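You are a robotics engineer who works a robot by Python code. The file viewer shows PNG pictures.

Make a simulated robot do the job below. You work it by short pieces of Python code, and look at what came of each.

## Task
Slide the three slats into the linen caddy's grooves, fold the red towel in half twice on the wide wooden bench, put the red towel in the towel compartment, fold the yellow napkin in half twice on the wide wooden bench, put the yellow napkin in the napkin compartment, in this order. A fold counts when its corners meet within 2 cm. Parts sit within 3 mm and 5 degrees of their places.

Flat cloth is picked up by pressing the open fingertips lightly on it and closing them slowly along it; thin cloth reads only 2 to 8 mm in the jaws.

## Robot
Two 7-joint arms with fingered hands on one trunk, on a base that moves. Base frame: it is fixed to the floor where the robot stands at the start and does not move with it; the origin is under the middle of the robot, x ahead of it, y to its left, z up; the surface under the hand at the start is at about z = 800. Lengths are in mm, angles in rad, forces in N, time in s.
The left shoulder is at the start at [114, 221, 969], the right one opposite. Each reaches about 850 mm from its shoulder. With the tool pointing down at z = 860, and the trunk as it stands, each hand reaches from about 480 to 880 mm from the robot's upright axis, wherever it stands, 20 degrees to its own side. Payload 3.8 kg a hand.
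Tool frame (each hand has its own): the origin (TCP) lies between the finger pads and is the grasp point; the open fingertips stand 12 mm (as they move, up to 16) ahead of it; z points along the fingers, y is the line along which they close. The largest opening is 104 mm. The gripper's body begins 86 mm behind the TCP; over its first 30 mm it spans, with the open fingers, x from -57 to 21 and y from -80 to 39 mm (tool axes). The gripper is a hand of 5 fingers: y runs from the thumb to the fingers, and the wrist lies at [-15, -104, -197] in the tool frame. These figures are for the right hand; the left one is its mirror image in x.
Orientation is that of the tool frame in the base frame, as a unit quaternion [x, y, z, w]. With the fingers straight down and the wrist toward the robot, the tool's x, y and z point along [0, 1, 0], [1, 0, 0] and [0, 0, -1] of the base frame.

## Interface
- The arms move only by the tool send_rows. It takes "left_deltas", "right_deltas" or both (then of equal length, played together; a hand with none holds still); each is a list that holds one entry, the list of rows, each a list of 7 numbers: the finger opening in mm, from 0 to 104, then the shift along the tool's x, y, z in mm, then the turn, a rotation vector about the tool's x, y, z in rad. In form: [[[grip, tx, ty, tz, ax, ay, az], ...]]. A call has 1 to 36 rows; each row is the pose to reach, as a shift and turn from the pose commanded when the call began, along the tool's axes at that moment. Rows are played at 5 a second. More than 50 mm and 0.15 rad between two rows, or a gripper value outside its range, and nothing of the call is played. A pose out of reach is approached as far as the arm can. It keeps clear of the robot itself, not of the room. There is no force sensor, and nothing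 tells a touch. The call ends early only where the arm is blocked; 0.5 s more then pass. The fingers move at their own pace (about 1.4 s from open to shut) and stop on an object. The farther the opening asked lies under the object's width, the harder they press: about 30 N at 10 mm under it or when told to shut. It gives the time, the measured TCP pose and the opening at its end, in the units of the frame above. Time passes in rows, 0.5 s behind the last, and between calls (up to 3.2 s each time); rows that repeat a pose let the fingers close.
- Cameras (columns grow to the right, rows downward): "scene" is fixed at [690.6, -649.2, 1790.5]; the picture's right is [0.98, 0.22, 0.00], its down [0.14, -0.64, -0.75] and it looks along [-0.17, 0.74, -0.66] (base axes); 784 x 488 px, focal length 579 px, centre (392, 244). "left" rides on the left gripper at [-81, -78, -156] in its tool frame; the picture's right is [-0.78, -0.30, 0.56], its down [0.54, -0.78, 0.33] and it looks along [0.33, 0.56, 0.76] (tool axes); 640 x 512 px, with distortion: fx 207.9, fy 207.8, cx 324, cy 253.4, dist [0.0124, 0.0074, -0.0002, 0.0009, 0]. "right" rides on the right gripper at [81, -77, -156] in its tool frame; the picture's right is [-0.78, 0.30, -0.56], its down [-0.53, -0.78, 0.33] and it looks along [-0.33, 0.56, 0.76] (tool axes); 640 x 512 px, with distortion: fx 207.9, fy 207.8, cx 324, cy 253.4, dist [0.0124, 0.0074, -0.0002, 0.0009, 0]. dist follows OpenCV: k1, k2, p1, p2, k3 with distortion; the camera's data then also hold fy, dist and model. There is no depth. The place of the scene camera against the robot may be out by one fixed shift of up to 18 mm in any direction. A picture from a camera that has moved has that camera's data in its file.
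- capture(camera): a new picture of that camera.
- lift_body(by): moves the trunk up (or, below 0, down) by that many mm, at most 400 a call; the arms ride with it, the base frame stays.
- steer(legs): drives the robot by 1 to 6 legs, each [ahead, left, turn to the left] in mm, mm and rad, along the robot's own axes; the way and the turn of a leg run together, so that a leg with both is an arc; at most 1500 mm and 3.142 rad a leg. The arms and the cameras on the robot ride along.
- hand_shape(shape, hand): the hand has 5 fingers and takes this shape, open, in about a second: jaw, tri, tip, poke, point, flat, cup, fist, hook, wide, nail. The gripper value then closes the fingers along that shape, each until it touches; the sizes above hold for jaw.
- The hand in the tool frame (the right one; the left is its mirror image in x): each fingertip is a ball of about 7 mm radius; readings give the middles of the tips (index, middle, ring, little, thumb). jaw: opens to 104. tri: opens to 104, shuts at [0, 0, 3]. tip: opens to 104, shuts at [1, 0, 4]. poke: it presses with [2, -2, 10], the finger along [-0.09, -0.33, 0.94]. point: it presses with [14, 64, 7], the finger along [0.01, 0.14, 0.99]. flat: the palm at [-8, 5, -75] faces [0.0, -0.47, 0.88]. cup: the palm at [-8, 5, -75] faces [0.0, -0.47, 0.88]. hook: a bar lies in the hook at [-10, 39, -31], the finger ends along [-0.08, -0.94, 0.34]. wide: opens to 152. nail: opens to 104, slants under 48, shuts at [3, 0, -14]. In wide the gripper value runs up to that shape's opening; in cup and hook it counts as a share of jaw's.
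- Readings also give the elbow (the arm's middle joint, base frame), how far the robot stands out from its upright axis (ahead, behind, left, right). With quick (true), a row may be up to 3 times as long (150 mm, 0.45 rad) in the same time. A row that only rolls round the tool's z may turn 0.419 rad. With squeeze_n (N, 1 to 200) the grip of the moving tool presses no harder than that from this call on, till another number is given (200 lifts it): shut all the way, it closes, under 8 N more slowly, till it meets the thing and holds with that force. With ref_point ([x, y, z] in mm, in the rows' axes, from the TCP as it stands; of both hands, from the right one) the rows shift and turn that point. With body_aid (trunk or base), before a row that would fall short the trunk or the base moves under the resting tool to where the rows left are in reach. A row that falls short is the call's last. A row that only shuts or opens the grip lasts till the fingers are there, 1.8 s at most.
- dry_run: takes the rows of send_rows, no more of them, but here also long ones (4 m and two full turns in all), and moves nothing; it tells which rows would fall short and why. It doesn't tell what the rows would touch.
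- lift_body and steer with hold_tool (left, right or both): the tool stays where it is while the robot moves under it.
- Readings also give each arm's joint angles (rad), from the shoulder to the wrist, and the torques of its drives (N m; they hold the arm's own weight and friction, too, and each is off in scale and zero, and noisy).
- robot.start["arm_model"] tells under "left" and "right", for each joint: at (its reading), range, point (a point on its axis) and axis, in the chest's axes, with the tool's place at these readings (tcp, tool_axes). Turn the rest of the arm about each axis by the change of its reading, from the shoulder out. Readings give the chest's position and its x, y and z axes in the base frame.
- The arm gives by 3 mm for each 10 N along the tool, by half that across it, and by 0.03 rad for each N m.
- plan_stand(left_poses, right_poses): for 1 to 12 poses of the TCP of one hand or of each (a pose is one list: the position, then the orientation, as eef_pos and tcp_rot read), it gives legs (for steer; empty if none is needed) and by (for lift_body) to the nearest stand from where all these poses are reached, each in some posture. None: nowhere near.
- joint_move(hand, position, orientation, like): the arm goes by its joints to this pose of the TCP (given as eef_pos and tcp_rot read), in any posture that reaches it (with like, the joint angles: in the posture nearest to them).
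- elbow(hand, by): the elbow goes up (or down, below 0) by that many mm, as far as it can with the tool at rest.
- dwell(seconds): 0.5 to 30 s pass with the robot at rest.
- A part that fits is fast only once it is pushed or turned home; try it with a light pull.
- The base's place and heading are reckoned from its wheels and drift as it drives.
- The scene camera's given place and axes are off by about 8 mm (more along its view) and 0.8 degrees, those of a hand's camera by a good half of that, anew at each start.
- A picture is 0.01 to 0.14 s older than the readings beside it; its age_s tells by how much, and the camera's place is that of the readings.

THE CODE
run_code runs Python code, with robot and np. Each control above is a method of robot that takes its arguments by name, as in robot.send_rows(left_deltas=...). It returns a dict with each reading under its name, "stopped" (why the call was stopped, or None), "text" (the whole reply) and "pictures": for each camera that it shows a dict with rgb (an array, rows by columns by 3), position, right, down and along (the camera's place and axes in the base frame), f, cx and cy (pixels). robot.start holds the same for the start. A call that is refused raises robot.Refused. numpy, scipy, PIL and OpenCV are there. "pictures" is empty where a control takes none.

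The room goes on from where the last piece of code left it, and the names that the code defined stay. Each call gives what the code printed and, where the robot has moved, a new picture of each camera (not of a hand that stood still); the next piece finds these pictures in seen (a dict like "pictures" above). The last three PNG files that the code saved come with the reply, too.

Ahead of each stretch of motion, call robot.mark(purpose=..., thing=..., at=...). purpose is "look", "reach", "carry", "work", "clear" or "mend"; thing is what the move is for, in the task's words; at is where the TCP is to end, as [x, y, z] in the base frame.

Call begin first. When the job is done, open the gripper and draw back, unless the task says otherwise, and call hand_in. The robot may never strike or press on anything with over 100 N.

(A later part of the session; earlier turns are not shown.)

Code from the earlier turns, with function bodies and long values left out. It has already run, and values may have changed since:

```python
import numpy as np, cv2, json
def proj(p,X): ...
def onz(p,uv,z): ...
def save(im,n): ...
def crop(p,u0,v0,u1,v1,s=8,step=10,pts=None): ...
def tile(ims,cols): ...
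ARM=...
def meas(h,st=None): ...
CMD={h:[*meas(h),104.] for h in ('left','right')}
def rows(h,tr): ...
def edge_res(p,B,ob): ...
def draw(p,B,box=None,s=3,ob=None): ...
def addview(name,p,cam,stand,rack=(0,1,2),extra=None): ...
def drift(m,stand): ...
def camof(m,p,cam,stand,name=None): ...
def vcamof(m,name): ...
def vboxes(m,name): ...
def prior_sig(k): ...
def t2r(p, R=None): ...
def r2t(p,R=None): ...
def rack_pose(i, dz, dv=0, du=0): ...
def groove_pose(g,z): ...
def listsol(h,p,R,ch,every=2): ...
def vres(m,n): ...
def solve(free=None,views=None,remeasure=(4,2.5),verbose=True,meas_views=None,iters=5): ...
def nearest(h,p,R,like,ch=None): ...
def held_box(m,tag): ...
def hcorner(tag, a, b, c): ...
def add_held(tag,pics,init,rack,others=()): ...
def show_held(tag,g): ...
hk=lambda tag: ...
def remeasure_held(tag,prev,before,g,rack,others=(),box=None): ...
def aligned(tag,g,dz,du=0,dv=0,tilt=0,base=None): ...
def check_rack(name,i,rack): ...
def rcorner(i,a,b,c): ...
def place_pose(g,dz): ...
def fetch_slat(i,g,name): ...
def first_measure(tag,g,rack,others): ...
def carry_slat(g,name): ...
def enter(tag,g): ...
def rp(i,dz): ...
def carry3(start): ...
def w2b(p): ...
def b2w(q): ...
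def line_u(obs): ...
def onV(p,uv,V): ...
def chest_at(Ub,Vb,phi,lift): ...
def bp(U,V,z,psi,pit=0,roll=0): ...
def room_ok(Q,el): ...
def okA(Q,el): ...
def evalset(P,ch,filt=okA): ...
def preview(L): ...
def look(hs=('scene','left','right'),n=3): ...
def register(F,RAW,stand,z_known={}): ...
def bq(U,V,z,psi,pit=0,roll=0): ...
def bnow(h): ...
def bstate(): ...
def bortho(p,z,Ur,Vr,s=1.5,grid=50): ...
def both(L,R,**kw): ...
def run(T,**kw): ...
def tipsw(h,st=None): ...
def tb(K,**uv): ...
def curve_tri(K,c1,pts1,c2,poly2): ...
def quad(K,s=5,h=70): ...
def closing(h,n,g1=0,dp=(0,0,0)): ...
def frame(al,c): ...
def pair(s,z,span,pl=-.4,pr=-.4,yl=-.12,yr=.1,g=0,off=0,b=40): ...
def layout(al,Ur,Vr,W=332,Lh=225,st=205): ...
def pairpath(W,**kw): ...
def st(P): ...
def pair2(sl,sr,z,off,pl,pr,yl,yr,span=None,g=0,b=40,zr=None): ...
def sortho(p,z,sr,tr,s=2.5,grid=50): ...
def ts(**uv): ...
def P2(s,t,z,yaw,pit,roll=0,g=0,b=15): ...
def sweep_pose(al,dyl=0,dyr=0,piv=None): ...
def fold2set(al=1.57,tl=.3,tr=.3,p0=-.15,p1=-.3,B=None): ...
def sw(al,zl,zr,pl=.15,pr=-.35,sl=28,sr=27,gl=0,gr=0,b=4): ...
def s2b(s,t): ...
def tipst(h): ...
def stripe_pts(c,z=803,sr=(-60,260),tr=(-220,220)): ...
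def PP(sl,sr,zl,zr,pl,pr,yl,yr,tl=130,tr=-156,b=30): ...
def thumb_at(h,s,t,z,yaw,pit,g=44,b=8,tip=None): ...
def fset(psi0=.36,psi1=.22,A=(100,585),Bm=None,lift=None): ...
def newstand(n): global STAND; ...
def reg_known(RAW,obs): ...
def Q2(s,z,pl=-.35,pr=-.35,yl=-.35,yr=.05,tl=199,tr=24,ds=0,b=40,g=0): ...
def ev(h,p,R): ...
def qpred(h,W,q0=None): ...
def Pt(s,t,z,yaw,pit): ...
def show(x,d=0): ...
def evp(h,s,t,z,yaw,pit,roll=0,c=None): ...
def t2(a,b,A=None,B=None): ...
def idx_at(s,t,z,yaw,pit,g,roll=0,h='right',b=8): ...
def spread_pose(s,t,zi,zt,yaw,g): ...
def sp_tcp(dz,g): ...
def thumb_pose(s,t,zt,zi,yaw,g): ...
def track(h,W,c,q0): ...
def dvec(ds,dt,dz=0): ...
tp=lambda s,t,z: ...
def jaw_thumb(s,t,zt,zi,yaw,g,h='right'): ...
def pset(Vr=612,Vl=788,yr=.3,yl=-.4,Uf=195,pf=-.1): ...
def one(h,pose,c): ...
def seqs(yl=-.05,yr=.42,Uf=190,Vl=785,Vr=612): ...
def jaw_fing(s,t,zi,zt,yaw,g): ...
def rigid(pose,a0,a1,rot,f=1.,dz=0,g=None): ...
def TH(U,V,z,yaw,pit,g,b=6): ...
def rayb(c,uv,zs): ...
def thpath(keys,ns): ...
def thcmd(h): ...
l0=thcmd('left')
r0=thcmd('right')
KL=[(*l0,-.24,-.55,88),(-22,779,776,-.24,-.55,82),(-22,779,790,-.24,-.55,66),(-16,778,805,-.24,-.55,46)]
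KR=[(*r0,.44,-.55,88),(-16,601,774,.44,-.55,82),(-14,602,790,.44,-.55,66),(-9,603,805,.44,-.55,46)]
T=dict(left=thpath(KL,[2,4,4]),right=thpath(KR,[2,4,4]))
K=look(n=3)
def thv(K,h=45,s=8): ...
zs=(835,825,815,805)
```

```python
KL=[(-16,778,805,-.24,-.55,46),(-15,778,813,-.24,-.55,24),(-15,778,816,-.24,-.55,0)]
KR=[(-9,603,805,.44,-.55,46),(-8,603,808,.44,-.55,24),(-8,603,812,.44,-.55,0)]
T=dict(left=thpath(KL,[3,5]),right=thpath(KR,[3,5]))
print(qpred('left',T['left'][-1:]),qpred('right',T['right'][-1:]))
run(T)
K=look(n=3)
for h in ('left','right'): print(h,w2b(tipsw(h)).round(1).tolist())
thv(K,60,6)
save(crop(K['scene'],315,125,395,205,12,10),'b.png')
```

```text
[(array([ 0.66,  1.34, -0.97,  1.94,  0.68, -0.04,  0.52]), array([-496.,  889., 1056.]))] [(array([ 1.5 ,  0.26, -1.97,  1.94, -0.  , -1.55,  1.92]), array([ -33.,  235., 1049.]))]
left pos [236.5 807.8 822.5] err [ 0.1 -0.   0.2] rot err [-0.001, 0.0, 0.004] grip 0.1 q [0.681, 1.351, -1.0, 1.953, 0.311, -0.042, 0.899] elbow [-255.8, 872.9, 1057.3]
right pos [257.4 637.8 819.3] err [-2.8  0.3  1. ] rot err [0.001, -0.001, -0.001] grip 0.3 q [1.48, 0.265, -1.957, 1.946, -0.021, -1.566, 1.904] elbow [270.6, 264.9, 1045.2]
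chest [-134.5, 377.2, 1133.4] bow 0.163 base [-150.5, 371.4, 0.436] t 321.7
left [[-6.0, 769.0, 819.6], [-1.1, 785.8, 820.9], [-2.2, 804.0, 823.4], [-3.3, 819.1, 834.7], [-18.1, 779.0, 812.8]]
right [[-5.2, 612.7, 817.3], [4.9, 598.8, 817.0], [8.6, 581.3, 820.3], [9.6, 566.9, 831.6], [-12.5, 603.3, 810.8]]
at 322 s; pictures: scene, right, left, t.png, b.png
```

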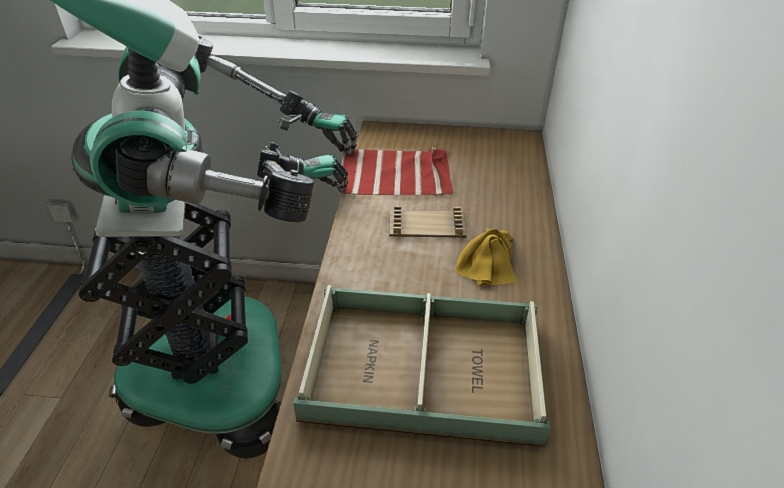

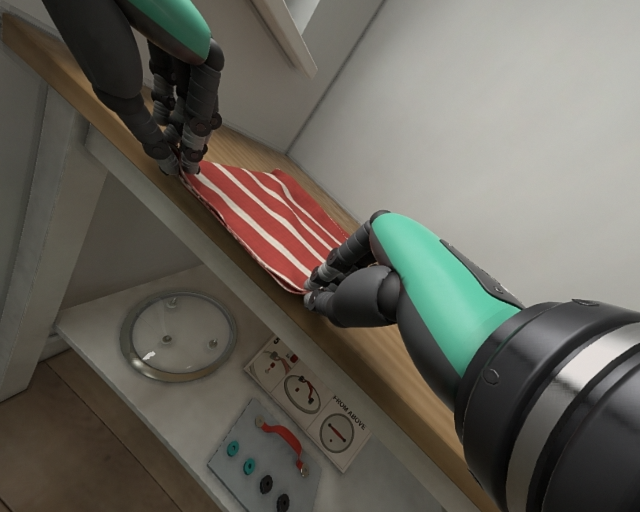

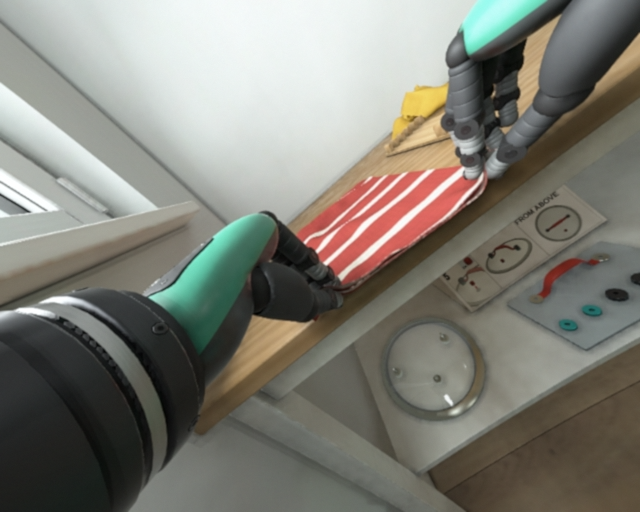

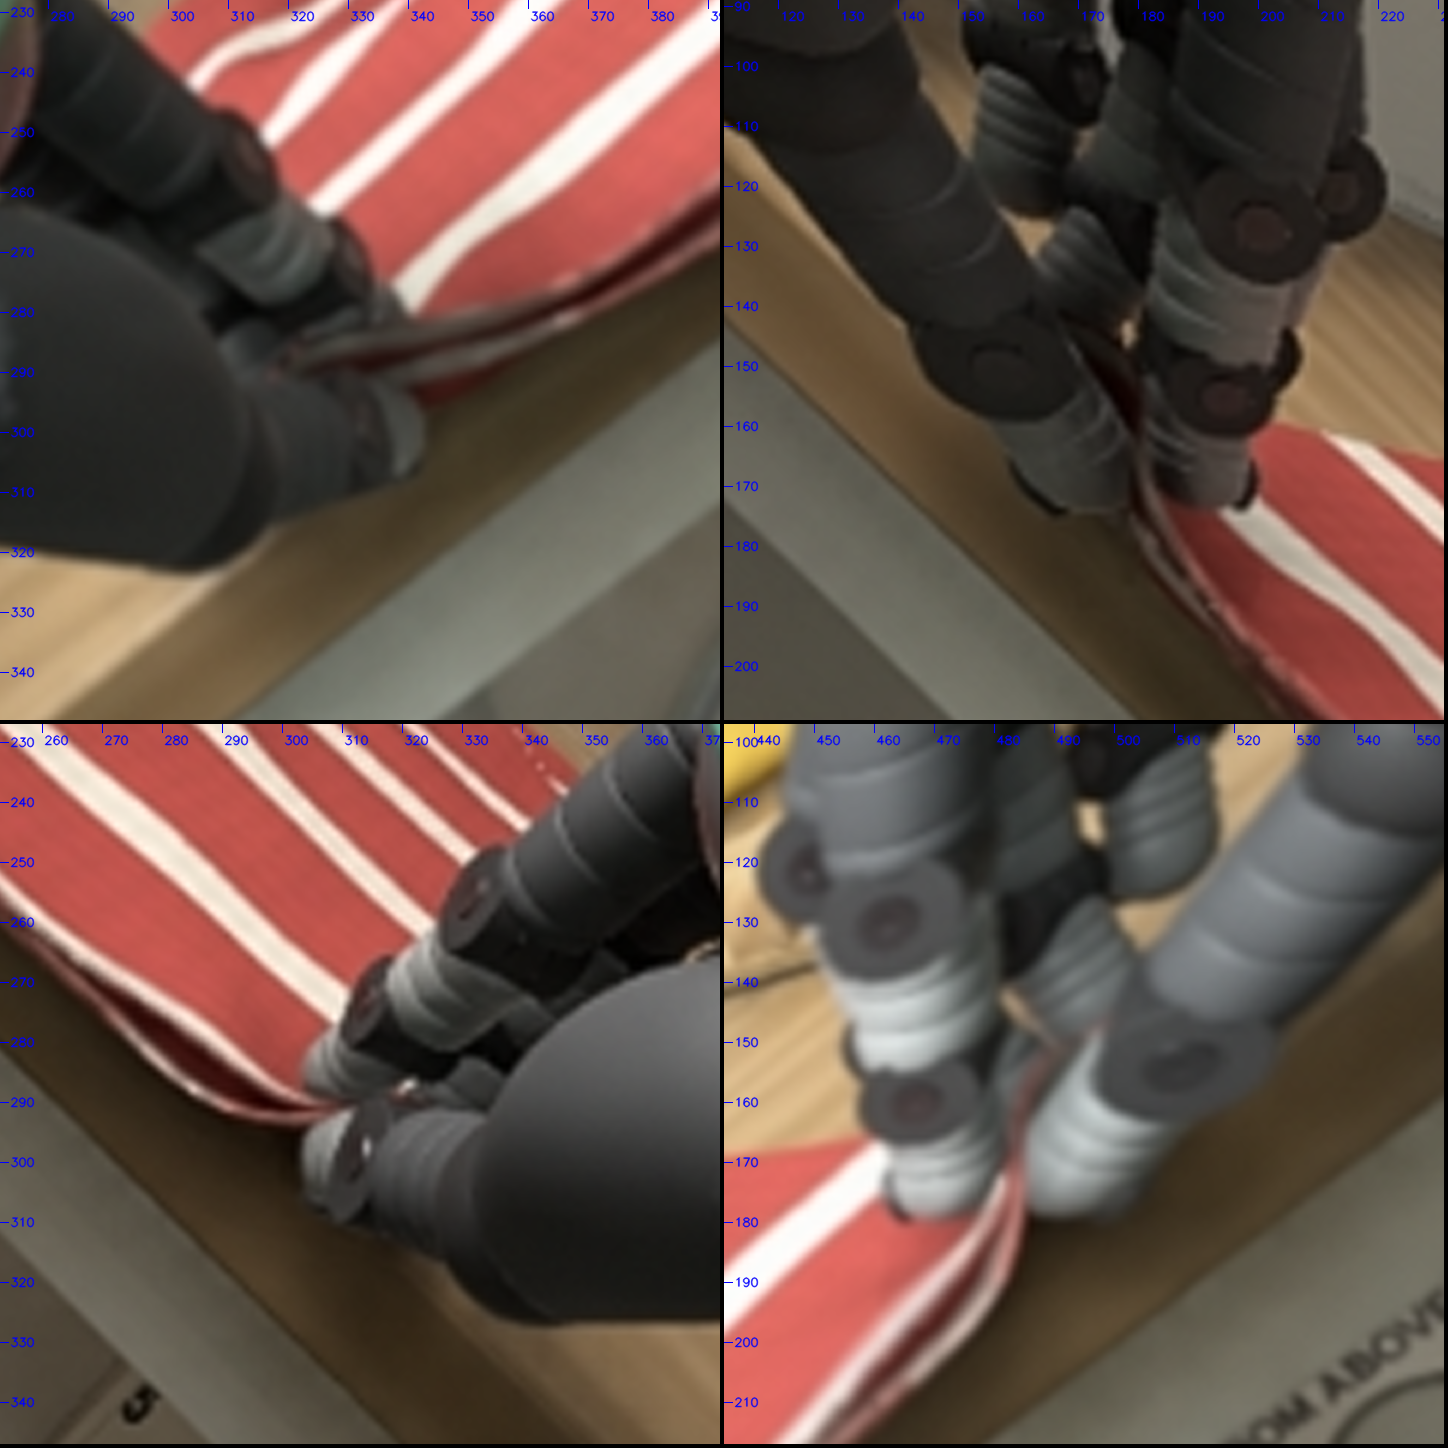

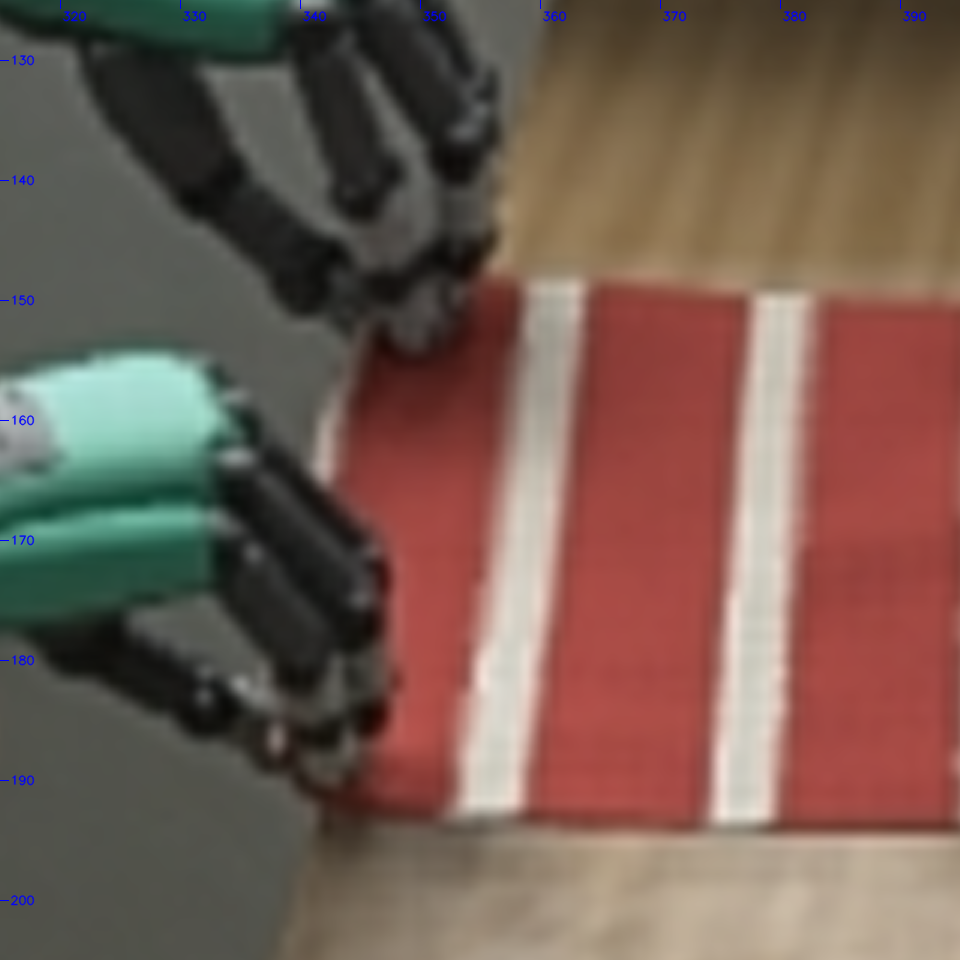

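```python
for h in ('left','right'): print(h,w2b(r2t(CMD[h][0])).round(1),w2b(r2t(meas(h)[0])).round(1))
def pr(U,z,pit,VR=605,VL=777,dU=0,yr=.38,yl=-.3,b=30,g=0):
    return (P2(U+dU,VL,z,yl,pit,0,g,b),P2(U,VR,z,yr,pit,0,g,b))
W=[pr(-8,880,-.5,dU=-3,yr=.42,yl=-.26),pr(-15,980,-.4),pr(20,960,-.3),pr(100,900,-.2),pr(146,828,-.1)]
T=pairpath(W,v=30)
for h in T:
    print(h)
    for q,e in qpred(h,T[h][::2]+T[h][-1:]): print(q,e)
print(min(np.linalg.norm(a[0]+a[1]@[-81,-77,-156]-b[0]-b[1]@[81,-77,-156]) for a,b in zip(T['left'],T['right'])))
print(ARM['left']['rng'].T,ARM['right']['rng'].T)
print(robot.dry_run(**{h+'_deltas':[rows(h,T[h])] for h in T})['text'][:600])
save(sortho(K['scene'],803,(-60,360),(540,900),3),'a.png')
```

```text
left [-10.3 776.8 822.3] [-10.2 776.8 822.5]
right [ -3.6 605.1 818.3] [ -6.4 605.6 819.3]
left
[ 0.72  1.36 -1.02  1.96  0.74 -0.05  0.48] [-495.  891. 1062.]
[ 0.88  1.43 -1.06  2.03  1.29 -0.17  0.04] [-500.  894. 1086.]
[ 0.7   1.43 -0.68  2.07  1.47 -0.42 -0.07] [-506.  894. 1089.]
[ 0.99  1.31 -0.77  1.99  1.49 -0.72 -0.06] [-470.  896. 1078.]
[ 1.08  1.07 -0.84  1.78  1.37 -0.86 -0.08] [-409.  885. 1046.]
[ 1.13  0.88 -0.89  1.56  1.31 -0.9  -0.15] [-359.  864. 1027.]
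[ 1.17  0.72 -0.96  1.31  1.28 -0.9  -0.24] [-318.  840. 1016.]
[ 1.21  0.64 -1.01  1.17  1.3  -0.88 -0.3 ] [-297.  826. 1016.]
[ 1.21  0.64 -1.01  1.17  1.3  -0.88 -0.3 ] [-297.  826. 1016.]
right
[ 1.52  0.26 -1.96  1.95  0.02 -1.56  1.91] [ -32.  234. 1054.]
[ 1.61  0.28 -1.86  2.03  0.18 -1.6   1.84] [ -26.  232. 1082.]
[ 1.68  0.29 -1.72  2.08  0.37 -1.66  1.75] [ -23.  230. 1107.]
[ 1.68  0.32 -1.55  2.02  0.54 -1.65  1.6 ] [ -21.  224. 1114.]
[ 1.67  0.36 -1.59  1.87  0.6  -1.48  1.52] [ -21.  212. 1108.]
[ 1.64  0.36 -1.62  1.71  0.63 -1.32  1.45] [ -21.  210. 1099.]
[ 1.6   0.33 -1.67  1.52  0.68 -1.18  1.38] [ -24.  220. 1085.]
[ 1.54  0.3  -1.64  1.41  0.68 -1.13  1.31] [ -27.  227. 1069.]
[ 1.54  0.3  -1.64  1.41  0.68 -1.13  1.31] [ -27.  227. 1069.]
80.91692982203524
[[-1.15 -0.4  -2.57  0.03 -2.86 -2.01 -3.  ]
 [ 2.97  2.57  2.57  2.51  2.86  2.01  3.  ]] [[-1.15 -0.4  -2.57  0.03 -2.86 -2.01 -3.  ]
 [ 2.97  2.57  2.57  2.51  2.86  2.01  3.  ]]
every row is in reach
left fingertips at the last pose, as now bent (base frame): [[393.0, 817.0, 824.0], [398.0, 832.0, 823.0], [397.0, 851.0, 828.0], [401.0, 866.0, 840.0], [387.0, 826.0, 824.0]]
right fingertips at the last pose, as now bent (base frame): [[409.0, 660.0, 825.0], [415.0, 642.0, 826.0], [420.0, 627.0, 829.0], [427.0, 614.0, 843.0], [404.0, 650.0, 826.0]]
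at 326 s; pictures: scene, a.png
```

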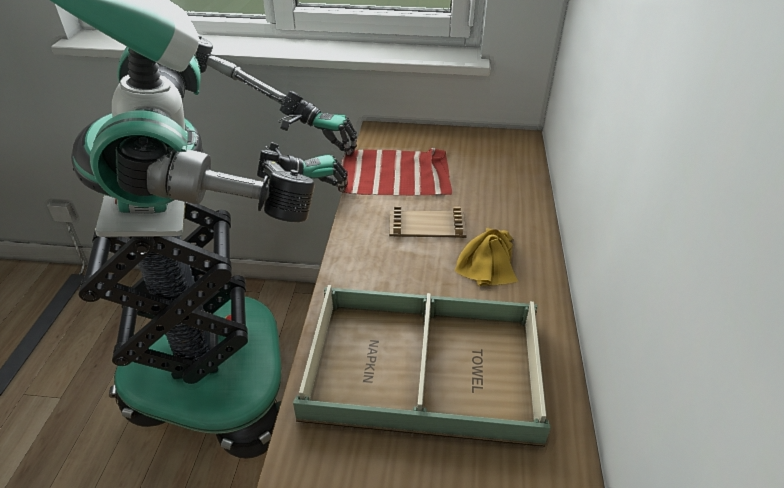

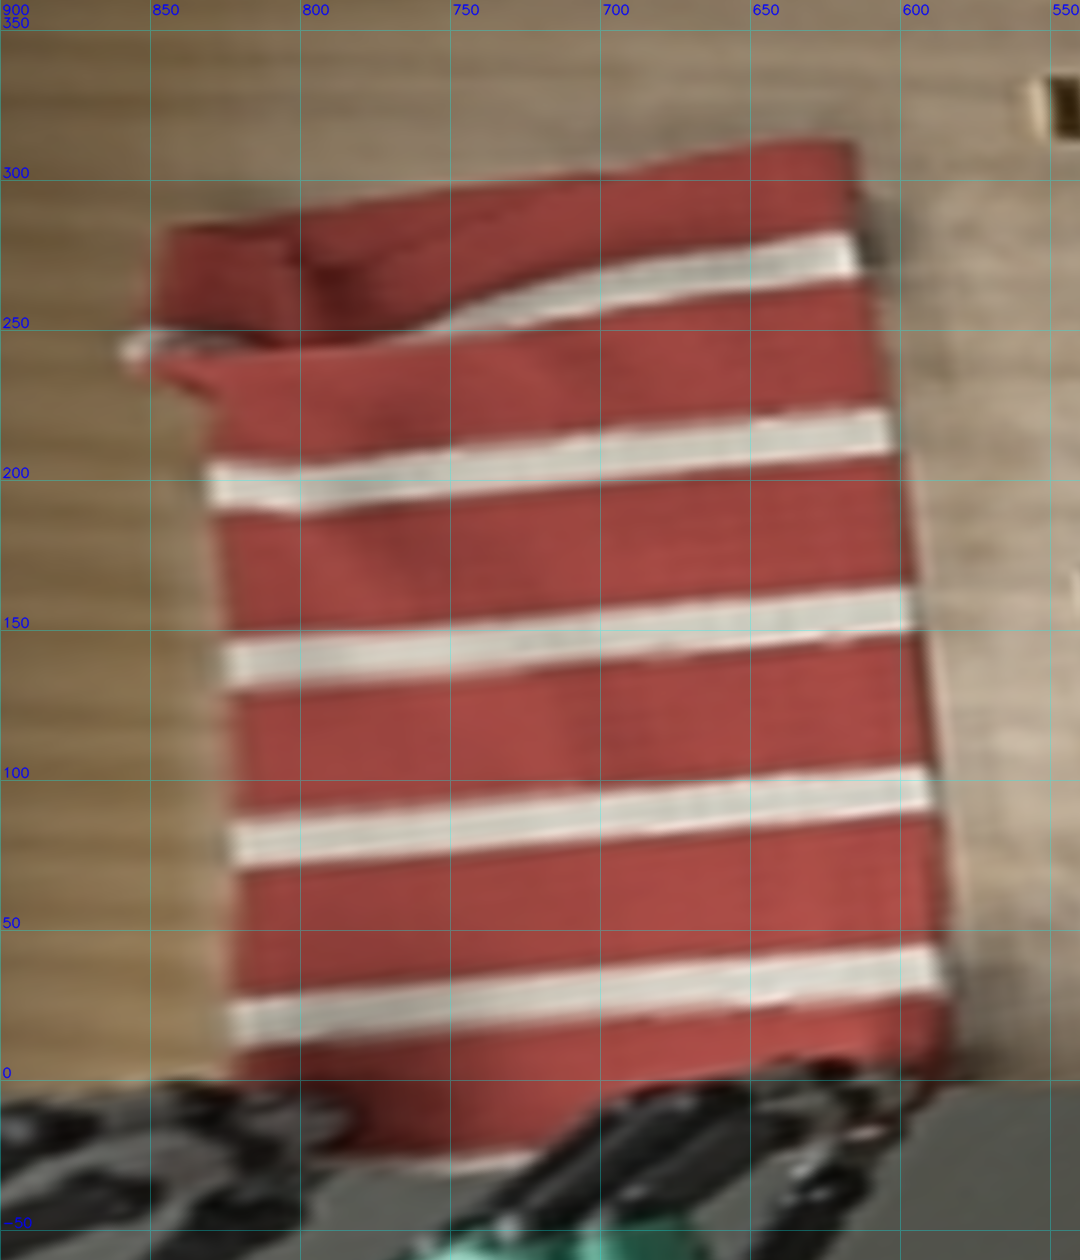

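```python
robot.mark(purpose='work',thing='red towel',at=[240,720,980])
W=[pr(-10,870,-.5,dU=-2,yr=.43,yl=-.26),pr(-18,975,-.42,yr=.42,yl=-.28)]
T=pairpath(W,v=18)
print(len(T['left']),min(np.linalg.norm(a[0]+a[1]@[-81,-77,-156]-b[0]-b[1]@[81,-77,-156]) for a,b in zip(T['left'],T['right'])))
run(T)
K=look(n=3)
save(crop(K['scene'],310,70,470,220,8,10),'b.png')
thv(K,60,6)
save(sortho(K['scene'],803,(-60,360),(540,900),3),'a.png')
```

```text
11 111.88970877047214
left pos [227.3 806.4 974. ] err [-1.4 -0.8 -1. ] rot err [-0.003, -0.0, 0.006] grip 0.1 q [1.948, 1.51, -1.834, 2.114, 1.58, -0.454, -0.021] elbow [-272.5, 876.7, 1129.3]
right pos [244.2 636.6 974.3] err [-1.7  0.6 -0.7] rot err [0.007, -0.003, -0.001] grip 0.3 q [1.682, 0.302, -1.581, 2.117, 0.445, -1.712, 1.648] elbow [280.2, 264.7, 1111.7]
chest [-134.0, 377.3, 1133.1] bow 0.164 base [-150.4, 371.4, 0.436] t 328.5
at 329 s; pictures: scene, right, left, b.png, t.png, a.png
```

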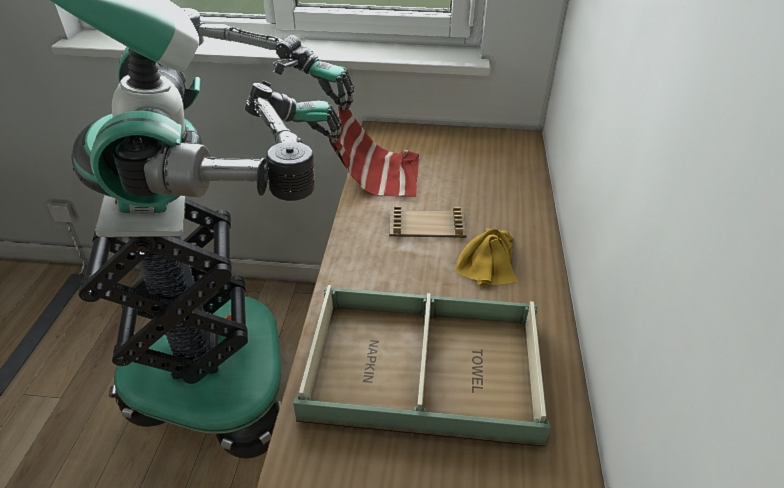

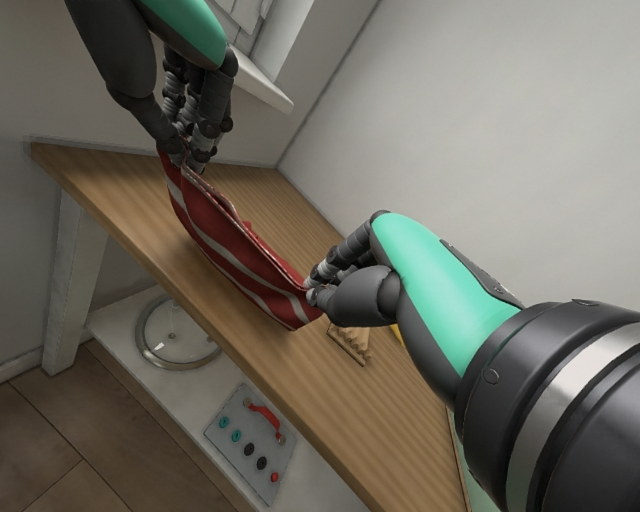

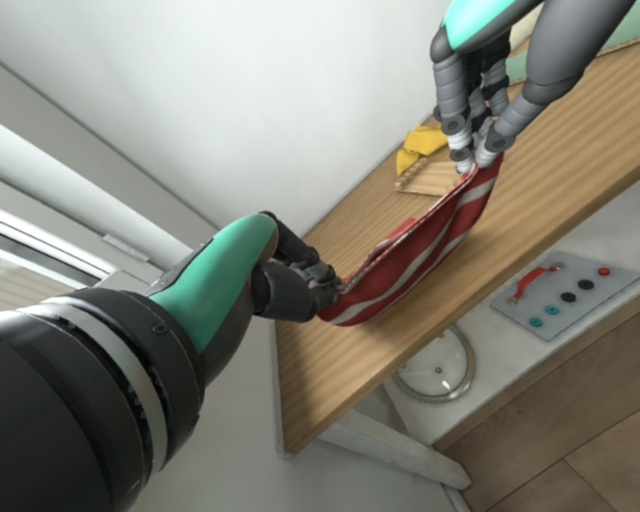

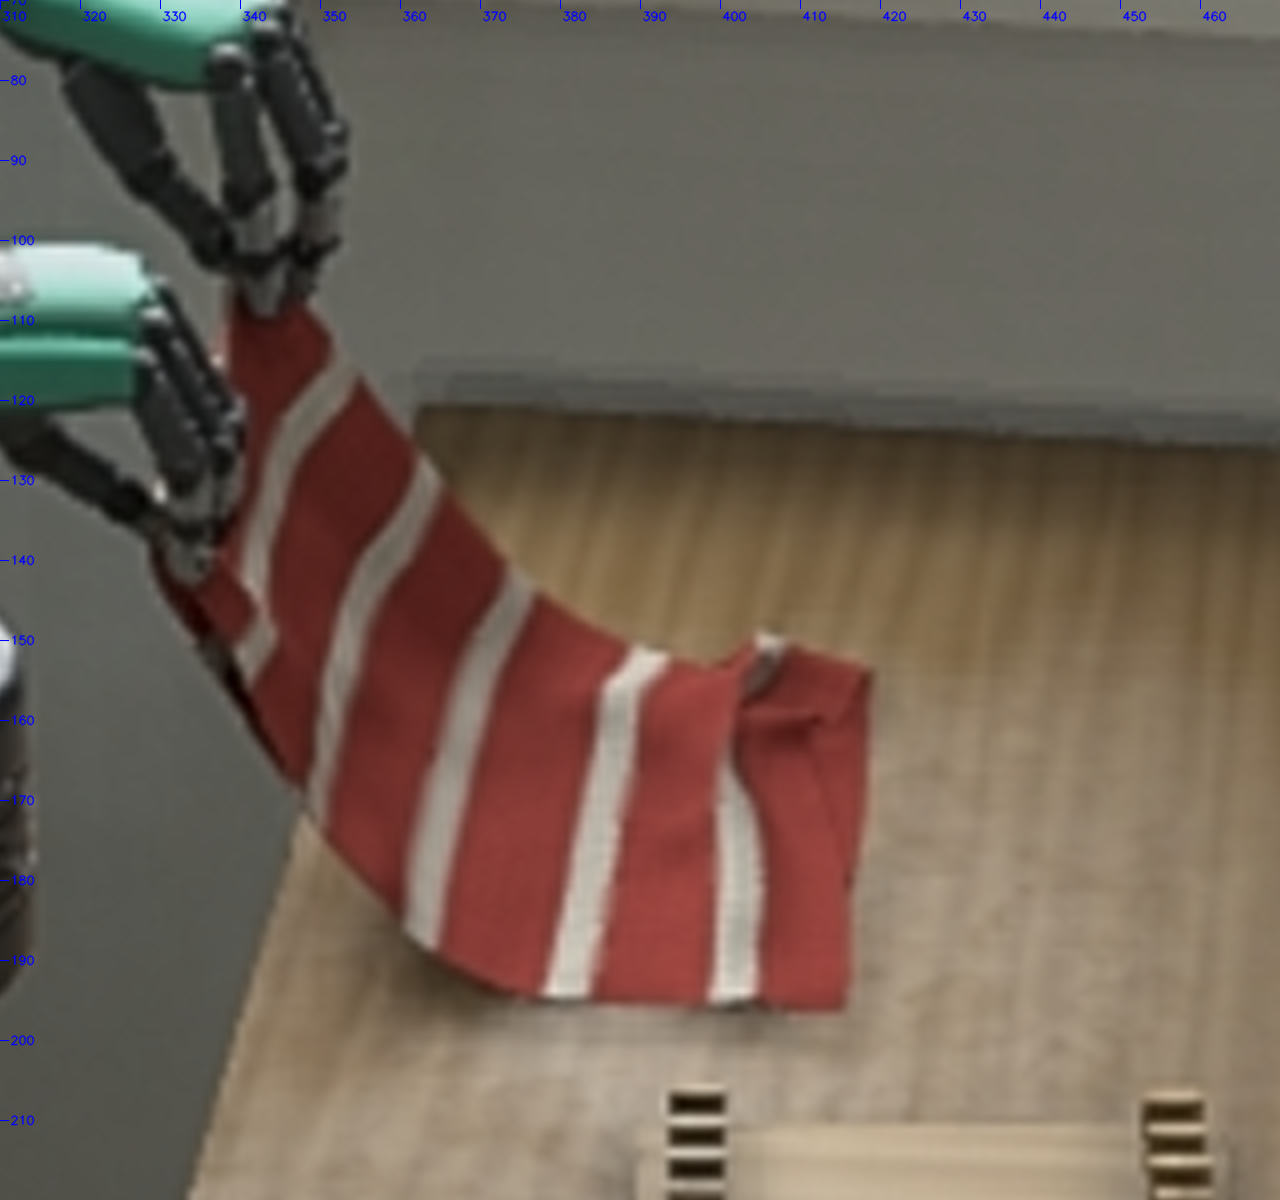

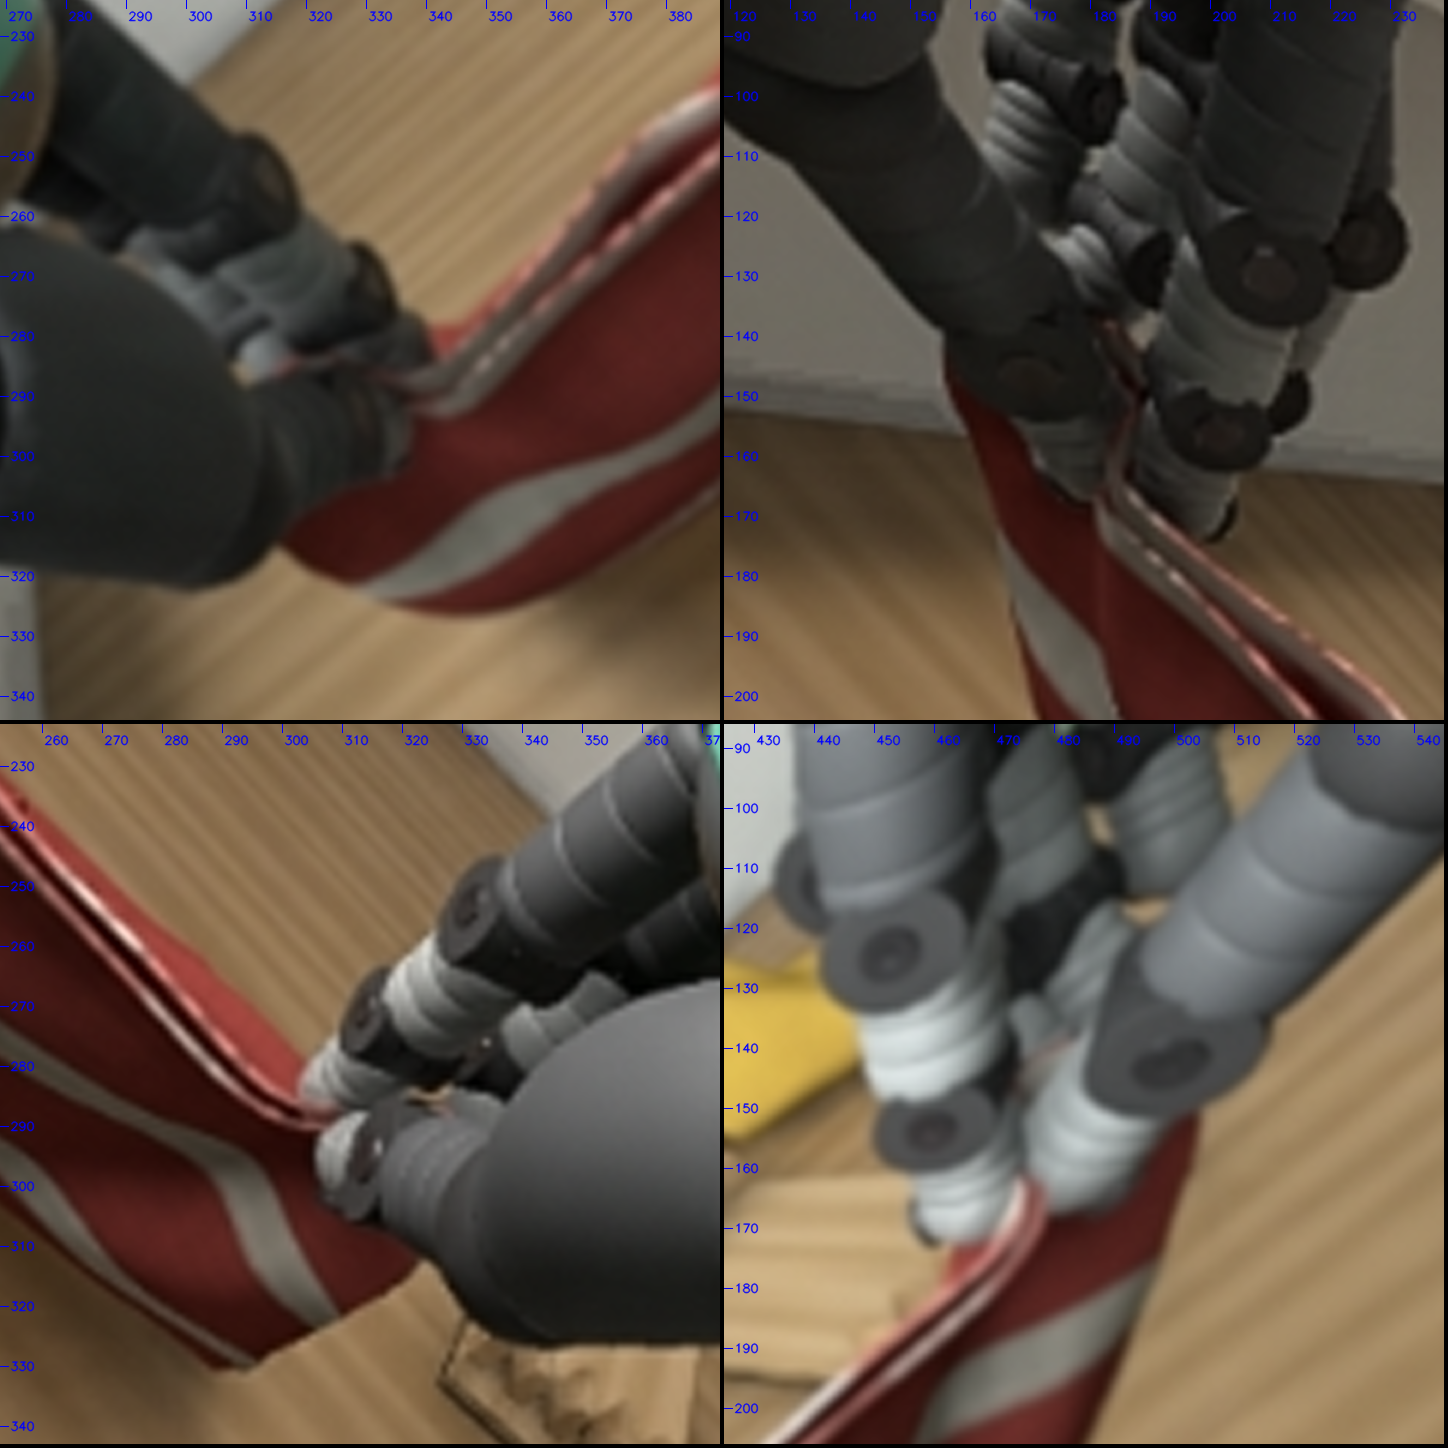

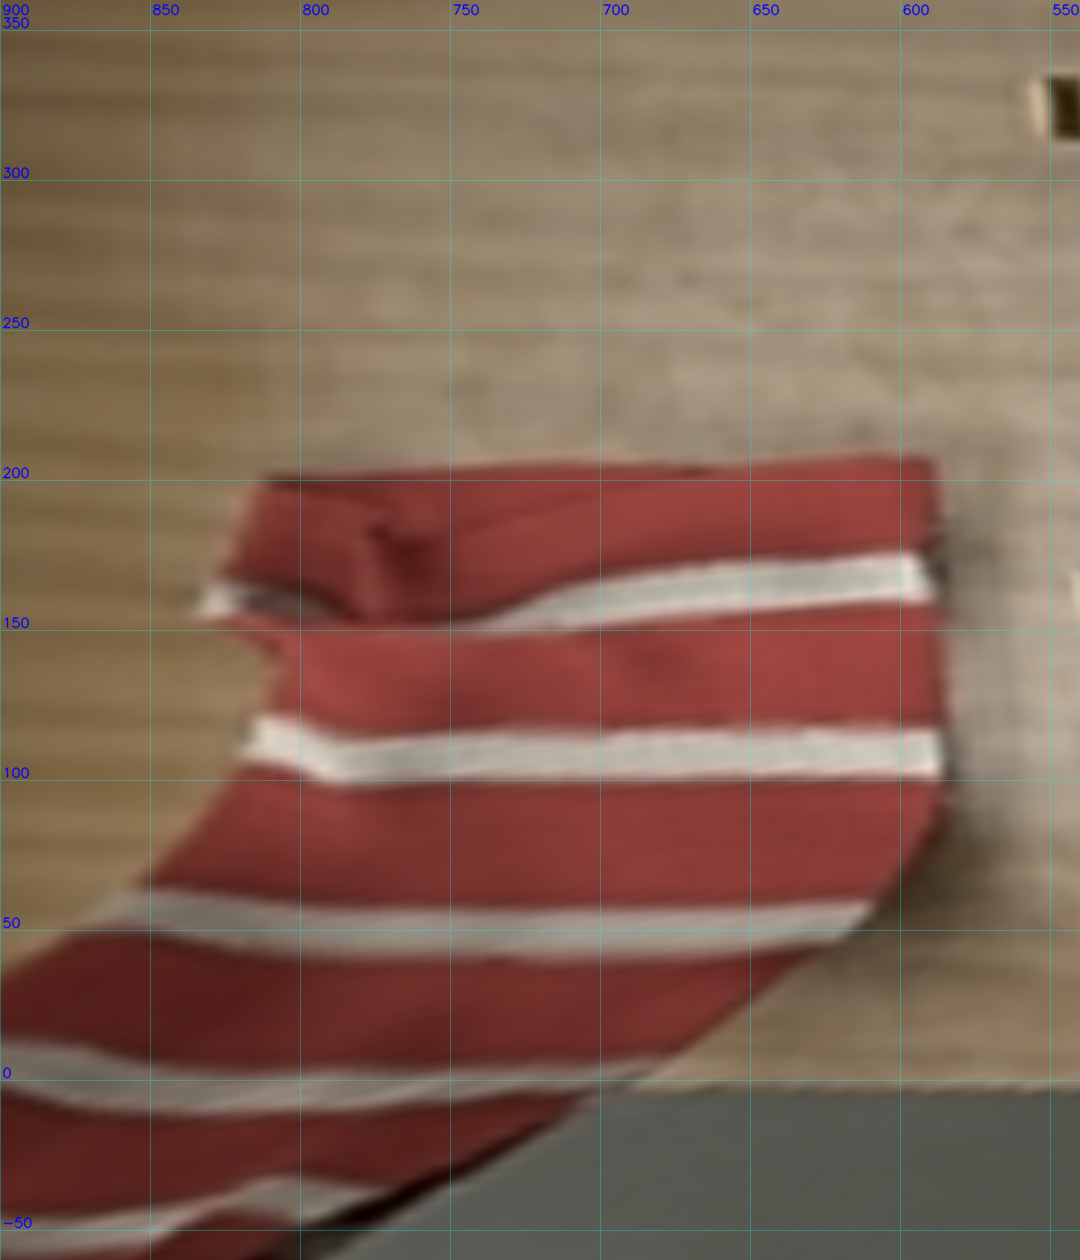

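```python
robot.mark(purpose='work',thing='red towel',at=[385,735,860])
W=[pr(-46,993,-.42,yr=.42,yl=-.28,b=8,VR=606,VL=778),pr(10,975,-.35,yr=.42,yl=-.3,VR=607,VL=779),pr(65,940,-.27,yr=.43,yl=-.31,VR=608,VL=780),pr(103,905,-.2,yr=.44,yl=-.32,VR=609,VL=781),pr(126,868,-.15,yr=.44,yl=-.33,VR=609,VL=781)]
T=pairpath(W,v=18)
print(len(T['left']),min(np.linalg.norm(a[0]+a[1]@[-81,-77,-156]-b[0]-b[1]@[81,-77,-156]) for a,b in zip(T['left'],T['right'])))
for q,e in qpred('left',T['left'][::2]+T['left'][-1:]): print(q,e)
run(T)
K=look(n=3)
save(crop(K['scene'],320,95,440,215,10,10),'b.png')
thv(K,90,4)
save(sortho(K['scene'],803,(-60,260),(540,900),3),'a.png')
```

```text
16 96.75866004314504
[ 2.55  1.49 -2.44  2.11  1.63 -0.42 -0.05] [-510.  895. 1142.]
[ 0.42  1.57 -0.25  2.15  1.64 -0.53 -0.07] [-526.  892. 1127.]
[ 0.72  1.28 -0.45  2.03  1.46 -0.77 -0.07] [-480.  892. 1060.]
[ 0.87  1.13 -0.57  1.9   1.39 -0.88 -0.1 ] [-439.  886. 1037.]
[ 0.99  1.02 -0.7   1.77  1.35 -0.91 -0.13] [-405.  879. 1030.]
[ 1.06  0.91 -0.76  1.63  1.32 -0.95 -0.18] [-373.  867. 1021.]
[ 1.08  0.79 -0.78  1.48  1.28 -0.98 -0.24] [-344.  851. 1010.]
[ 1.08  0.69 -0.76  1.36  1.23 -1.   -0.31] [-323.  835. 1000.]
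[ 1.08  0.68 -0.76  1.34  1.23 -1.01 -0.32] [-320.  832.  998.]
left pos [372.8 824.5 867.7] err [ 1.2 -1.  -0.3] rot err [-0.001, 0.003, 0.008] grip 0.1 q [1.765, 0.82, -1.847, 1.344, 1.85, -0.548, -0.272] elbow [-72.2, 865.1, 1124.2]
right pos [385.9 655.  870.8] err [-2.9  0.6  2.8] rot err [0.005, -0.003, -0.004] grip 0.3 q [1.557, 0.356, -1.578, 1.58, 0.637, -1.206, 1.304] elbow [278.4, 243.6, 1074.7]
chest [-133.3, 377.7, 1133.1] bow 0.165 base [-150.5, 371.4, 0.436] t 332.7
at 333 s; pictures: scene, right, left, b.png, t.png, a.png
```

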